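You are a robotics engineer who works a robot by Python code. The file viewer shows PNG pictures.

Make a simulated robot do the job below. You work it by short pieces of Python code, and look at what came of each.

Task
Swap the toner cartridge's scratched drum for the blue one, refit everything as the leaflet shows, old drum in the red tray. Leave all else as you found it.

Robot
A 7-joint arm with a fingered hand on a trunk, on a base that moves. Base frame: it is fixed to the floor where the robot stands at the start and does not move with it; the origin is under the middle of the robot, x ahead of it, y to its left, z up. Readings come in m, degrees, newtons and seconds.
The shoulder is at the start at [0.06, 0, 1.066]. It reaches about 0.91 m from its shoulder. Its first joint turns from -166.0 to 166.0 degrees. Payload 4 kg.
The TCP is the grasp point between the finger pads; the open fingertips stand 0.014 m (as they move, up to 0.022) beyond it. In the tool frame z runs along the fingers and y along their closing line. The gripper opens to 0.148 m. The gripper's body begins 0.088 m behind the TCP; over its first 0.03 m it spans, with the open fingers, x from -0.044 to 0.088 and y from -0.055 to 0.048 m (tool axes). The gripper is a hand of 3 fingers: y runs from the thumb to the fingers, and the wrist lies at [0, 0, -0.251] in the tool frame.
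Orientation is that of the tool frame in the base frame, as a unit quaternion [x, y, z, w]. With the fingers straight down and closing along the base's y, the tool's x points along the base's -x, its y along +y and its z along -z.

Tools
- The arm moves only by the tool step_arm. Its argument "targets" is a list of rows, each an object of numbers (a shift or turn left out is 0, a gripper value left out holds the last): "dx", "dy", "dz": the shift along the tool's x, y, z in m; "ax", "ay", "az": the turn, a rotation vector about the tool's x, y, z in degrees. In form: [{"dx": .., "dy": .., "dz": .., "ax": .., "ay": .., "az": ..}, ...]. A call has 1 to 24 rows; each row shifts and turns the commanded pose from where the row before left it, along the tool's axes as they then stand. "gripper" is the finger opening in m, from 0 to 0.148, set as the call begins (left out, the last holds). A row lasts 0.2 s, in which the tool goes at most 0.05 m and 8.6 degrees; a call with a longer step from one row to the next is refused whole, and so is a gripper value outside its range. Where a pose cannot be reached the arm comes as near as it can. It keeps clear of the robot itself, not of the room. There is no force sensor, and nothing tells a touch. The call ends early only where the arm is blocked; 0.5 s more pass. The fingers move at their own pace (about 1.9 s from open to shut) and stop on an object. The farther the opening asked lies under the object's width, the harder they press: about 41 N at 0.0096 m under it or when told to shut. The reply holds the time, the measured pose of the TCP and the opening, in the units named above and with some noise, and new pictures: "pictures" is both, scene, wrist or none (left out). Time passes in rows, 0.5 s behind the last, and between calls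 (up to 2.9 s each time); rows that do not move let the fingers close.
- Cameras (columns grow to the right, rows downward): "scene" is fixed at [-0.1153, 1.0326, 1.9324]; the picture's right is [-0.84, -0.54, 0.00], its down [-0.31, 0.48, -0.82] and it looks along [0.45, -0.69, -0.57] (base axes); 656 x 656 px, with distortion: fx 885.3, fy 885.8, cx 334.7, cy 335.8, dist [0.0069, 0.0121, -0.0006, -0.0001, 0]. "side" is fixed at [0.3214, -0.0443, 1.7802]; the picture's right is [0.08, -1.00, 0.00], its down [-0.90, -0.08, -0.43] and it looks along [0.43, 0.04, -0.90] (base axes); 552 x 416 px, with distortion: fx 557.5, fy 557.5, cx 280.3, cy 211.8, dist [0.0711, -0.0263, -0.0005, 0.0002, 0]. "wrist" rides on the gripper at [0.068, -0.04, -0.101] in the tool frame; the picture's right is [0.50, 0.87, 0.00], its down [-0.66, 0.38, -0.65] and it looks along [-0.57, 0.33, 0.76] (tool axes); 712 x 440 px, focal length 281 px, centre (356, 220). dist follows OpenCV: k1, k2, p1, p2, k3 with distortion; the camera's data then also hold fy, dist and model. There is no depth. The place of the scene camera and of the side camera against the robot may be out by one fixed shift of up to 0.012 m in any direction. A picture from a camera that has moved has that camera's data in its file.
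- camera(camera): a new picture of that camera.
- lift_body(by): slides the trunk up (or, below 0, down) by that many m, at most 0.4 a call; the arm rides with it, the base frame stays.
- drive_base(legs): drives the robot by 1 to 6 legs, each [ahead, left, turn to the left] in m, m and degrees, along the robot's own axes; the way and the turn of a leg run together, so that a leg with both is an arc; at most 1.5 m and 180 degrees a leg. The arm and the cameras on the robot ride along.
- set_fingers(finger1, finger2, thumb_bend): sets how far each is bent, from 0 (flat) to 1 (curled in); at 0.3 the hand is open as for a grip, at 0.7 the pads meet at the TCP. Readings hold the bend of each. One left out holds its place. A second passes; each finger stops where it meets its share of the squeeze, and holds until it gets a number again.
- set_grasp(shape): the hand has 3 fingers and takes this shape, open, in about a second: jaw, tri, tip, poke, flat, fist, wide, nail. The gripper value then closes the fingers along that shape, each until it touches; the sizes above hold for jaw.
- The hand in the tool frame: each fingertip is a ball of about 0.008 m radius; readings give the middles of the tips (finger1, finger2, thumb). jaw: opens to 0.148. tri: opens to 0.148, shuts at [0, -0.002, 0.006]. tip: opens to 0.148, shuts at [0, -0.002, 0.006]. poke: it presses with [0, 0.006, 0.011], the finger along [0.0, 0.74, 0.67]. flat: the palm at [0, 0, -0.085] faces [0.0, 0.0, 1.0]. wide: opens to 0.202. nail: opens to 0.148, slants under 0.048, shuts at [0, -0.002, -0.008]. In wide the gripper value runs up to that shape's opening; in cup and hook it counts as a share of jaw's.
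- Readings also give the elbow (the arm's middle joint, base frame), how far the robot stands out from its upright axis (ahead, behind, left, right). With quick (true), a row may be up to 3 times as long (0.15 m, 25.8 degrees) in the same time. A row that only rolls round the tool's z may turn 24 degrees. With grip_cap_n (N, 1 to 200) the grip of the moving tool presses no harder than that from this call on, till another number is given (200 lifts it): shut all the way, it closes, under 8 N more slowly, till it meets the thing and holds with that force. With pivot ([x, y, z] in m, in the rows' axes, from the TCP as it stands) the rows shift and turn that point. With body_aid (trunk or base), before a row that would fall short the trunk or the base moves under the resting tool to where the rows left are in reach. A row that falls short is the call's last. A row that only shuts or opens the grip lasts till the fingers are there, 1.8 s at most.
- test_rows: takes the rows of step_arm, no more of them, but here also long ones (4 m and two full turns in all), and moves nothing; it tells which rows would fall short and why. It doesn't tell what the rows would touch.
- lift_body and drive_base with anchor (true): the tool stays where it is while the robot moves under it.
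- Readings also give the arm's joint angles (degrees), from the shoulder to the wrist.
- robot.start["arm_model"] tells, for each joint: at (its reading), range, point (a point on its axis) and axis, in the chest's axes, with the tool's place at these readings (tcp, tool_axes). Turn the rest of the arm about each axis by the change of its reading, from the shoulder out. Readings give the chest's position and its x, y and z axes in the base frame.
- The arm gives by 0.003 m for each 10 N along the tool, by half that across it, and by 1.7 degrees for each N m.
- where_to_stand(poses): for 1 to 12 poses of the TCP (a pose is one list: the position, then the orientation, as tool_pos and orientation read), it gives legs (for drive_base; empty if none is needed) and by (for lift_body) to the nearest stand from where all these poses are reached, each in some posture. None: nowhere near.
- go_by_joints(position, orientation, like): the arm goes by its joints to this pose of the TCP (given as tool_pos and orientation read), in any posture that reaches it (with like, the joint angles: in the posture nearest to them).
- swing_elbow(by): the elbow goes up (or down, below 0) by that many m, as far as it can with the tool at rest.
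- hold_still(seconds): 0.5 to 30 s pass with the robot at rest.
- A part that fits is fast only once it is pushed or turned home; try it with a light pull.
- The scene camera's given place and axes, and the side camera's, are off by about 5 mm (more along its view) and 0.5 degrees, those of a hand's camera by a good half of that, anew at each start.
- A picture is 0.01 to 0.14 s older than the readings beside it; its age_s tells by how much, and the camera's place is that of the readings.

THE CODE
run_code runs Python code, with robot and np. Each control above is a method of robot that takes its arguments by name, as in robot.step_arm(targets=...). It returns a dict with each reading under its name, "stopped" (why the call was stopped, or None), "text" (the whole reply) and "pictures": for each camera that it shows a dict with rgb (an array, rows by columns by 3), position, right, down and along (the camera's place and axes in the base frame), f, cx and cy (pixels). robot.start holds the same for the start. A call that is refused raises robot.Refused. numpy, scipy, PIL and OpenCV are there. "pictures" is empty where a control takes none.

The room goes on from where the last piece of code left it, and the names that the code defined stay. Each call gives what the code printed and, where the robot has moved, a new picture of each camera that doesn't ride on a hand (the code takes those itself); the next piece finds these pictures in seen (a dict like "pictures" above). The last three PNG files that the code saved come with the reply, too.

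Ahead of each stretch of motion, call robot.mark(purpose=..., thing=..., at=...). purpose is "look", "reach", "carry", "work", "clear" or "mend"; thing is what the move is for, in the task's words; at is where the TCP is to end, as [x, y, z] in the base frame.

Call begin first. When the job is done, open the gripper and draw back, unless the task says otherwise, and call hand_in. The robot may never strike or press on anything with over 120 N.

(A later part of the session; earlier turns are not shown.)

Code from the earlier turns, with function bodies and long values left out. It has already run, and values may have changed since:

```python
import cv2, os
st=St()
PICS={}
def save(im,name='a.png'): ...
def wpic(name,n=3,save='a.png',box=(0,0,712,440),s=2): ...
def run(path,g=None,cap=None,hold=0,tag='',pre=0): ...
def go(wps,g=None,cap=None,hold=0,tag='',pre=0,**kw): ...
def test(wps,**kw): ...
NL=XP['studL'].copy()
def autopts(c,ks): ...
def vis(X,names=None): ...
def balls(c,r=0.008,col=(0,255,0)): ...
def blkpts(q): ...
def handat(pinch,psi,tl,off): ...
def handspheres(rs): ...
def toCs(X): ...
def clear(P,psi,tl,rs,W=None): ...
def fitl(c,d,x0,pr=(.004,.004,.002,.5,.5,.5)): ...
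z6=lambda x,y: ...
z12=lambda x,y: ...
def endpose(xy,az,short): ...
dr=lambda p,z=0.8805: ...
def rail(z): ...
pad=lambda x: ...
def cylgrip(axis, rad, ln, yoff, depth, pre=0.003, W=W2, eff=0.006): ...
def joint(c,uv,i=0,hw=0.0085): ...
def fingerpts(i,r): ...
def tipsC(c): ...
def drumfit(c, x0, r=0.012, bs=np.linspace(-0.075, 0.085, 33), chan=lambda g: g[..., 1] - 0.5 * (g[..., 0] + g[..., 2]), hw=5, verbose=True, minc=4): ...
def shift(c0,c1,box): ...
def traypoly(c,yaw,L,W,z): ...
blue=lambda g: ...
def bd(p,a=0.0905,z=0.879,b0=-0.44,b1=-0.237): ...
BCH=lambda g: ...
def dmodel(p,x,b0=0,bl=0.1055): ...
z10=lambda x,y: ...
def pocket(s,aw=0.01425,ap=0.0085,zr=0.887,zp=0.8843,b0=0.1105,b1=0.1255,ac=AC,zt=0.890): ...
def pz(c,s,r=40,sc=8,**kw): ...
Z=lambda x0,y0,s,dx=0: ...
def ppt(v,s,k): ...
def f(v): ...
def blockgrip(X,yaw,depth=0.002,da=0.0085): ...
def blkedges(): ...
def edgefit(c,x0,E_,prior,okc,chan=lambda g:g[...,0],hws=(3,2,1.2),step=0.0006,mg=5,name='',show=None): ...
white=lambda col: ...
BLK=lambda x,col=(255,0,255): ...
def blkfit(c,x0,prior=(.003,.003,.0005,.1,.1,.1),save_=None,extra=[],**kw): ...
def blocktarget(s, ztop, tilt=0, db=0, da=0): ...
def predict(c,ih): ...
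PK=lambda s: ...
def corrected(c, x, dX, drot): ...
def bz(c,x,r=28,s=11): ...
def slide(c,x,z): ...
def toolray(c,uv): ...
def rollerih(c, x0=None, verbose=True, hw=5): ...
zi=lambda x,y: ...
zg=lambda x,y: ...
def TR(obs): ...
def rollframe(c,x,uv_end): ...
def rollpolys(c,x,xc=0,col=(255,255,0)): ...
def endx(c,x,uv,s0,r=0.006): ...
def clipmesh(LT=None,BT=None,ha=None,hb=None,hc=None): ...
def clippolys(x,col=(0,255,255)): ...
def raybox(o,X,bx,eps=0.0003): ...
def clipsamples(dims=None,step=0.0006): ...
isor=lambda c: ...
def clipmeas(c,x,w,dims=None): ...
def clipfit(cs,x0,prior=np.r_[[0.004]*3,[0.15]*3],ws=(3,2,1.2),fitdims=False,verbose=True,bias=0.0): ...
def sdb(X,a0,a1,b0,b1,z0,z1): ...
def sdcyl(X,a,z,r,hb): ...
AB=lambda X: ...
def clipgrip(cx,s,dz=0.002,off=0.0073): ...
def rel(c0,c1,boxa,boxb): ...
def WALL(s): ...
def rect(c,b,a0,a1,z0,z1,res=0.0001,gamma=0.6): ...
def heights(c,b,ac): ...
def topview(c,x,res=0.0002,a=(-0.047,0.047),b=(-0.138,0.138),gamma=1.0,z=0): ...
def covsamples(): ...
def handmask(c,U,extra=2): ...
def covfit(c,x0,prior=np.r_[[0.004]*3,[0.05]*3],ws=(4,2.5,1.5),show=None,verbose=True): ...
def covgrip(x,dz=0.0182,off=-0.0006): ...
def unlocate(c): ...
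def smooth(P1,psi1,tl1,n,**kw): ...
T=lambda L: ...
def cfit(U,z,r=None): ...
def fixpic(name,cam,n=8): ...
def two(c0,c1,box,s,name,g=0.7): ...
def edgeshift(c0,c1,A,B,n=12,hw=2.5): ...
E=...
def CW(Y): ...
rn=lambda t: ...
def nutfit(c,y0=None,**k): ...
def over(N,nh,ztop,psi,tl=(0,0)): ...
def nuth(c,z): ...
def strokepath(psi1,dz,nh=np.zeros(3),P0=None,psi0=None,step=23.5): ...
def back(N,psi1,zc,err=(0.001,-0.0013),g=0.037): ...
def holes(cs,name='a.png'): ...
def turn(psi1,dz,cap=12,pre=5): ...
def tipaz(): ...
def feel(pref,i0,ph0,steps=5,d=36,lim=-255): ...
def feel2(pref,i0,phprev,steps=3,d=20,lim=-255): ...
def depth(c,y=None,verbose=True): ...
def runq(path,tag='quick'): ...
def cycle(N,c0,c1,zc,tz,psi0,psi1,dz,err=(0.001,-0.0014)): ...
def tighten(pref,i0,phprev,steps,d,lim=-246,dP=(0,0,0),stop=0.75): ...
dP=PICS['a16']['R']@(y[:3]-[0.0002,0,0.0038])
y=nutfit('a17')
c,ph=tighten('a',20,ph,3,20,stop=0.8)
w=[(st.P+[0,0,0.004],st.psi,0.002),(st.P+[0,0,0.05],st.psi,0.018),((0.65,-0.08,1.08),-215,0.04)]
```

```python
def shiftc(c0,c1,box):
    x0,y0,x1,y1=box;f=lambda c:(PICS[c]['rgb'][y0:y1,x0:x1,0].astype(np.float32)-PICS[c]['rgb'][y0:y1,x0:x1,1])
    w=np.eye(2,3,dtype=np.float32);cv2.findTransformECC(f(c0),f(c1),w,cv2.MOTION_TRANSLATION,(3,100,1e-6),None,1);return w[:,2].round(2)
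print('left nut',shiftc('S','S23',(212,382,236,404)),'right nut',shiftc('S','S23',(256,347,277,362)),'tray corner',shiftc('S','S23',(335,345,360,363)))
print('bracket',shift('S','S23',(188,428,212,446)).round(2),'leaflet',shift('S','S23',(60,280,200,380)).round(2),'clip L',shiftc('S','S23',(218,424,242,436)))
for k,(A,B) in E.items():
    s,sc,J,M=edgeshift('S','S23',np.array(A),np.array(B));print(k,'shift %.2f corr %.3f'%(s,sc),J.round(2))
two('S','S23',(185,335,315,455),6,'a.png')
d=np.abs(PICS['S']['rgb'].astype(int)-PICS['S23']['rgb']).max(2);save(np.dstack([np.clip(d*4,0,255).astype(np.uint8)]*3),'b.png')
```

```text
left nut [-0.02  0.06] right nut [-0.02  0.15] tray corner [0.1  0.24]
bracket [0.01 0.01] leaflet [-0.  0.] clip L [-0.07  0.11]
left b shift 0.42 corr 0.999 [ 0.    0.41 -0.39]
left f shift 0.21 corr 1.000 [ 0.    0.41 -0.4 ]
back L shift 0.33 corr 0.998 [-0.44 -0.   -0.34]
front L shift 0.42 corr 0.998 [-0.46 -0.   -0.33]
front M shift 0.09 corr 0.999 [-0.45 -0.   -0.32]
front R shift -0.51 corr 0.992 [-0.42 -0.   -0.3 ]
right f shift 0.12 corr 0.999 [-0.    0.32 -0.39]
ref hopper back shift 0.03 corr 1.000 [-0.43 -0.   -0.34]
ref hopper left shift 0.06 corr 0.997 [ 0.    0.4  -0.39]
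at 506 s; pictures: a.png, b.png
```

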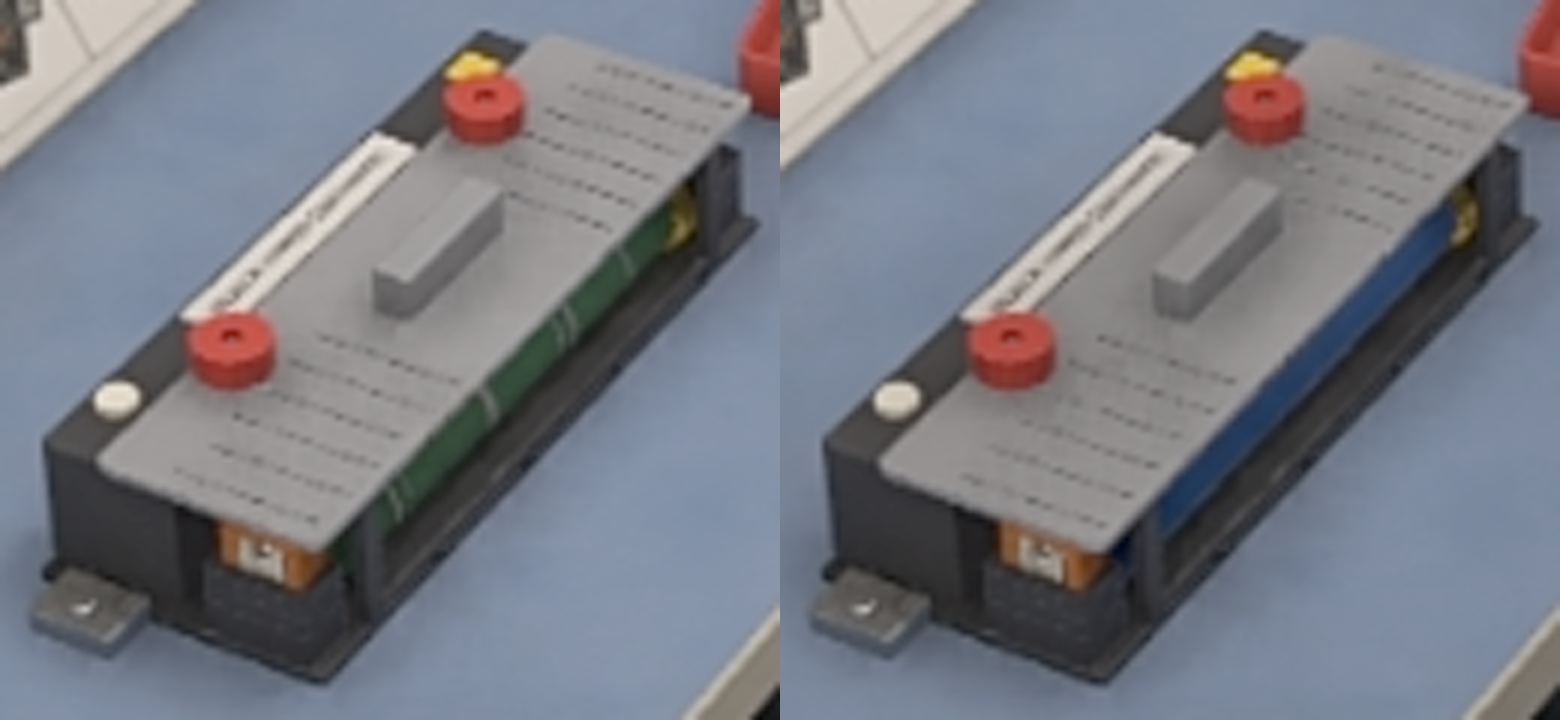

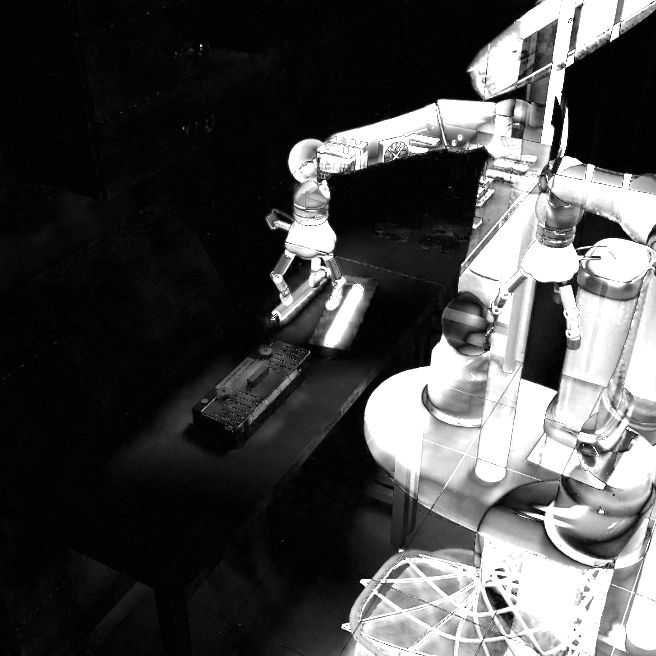

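Request:
hand_in()

```text
Handed in.
```

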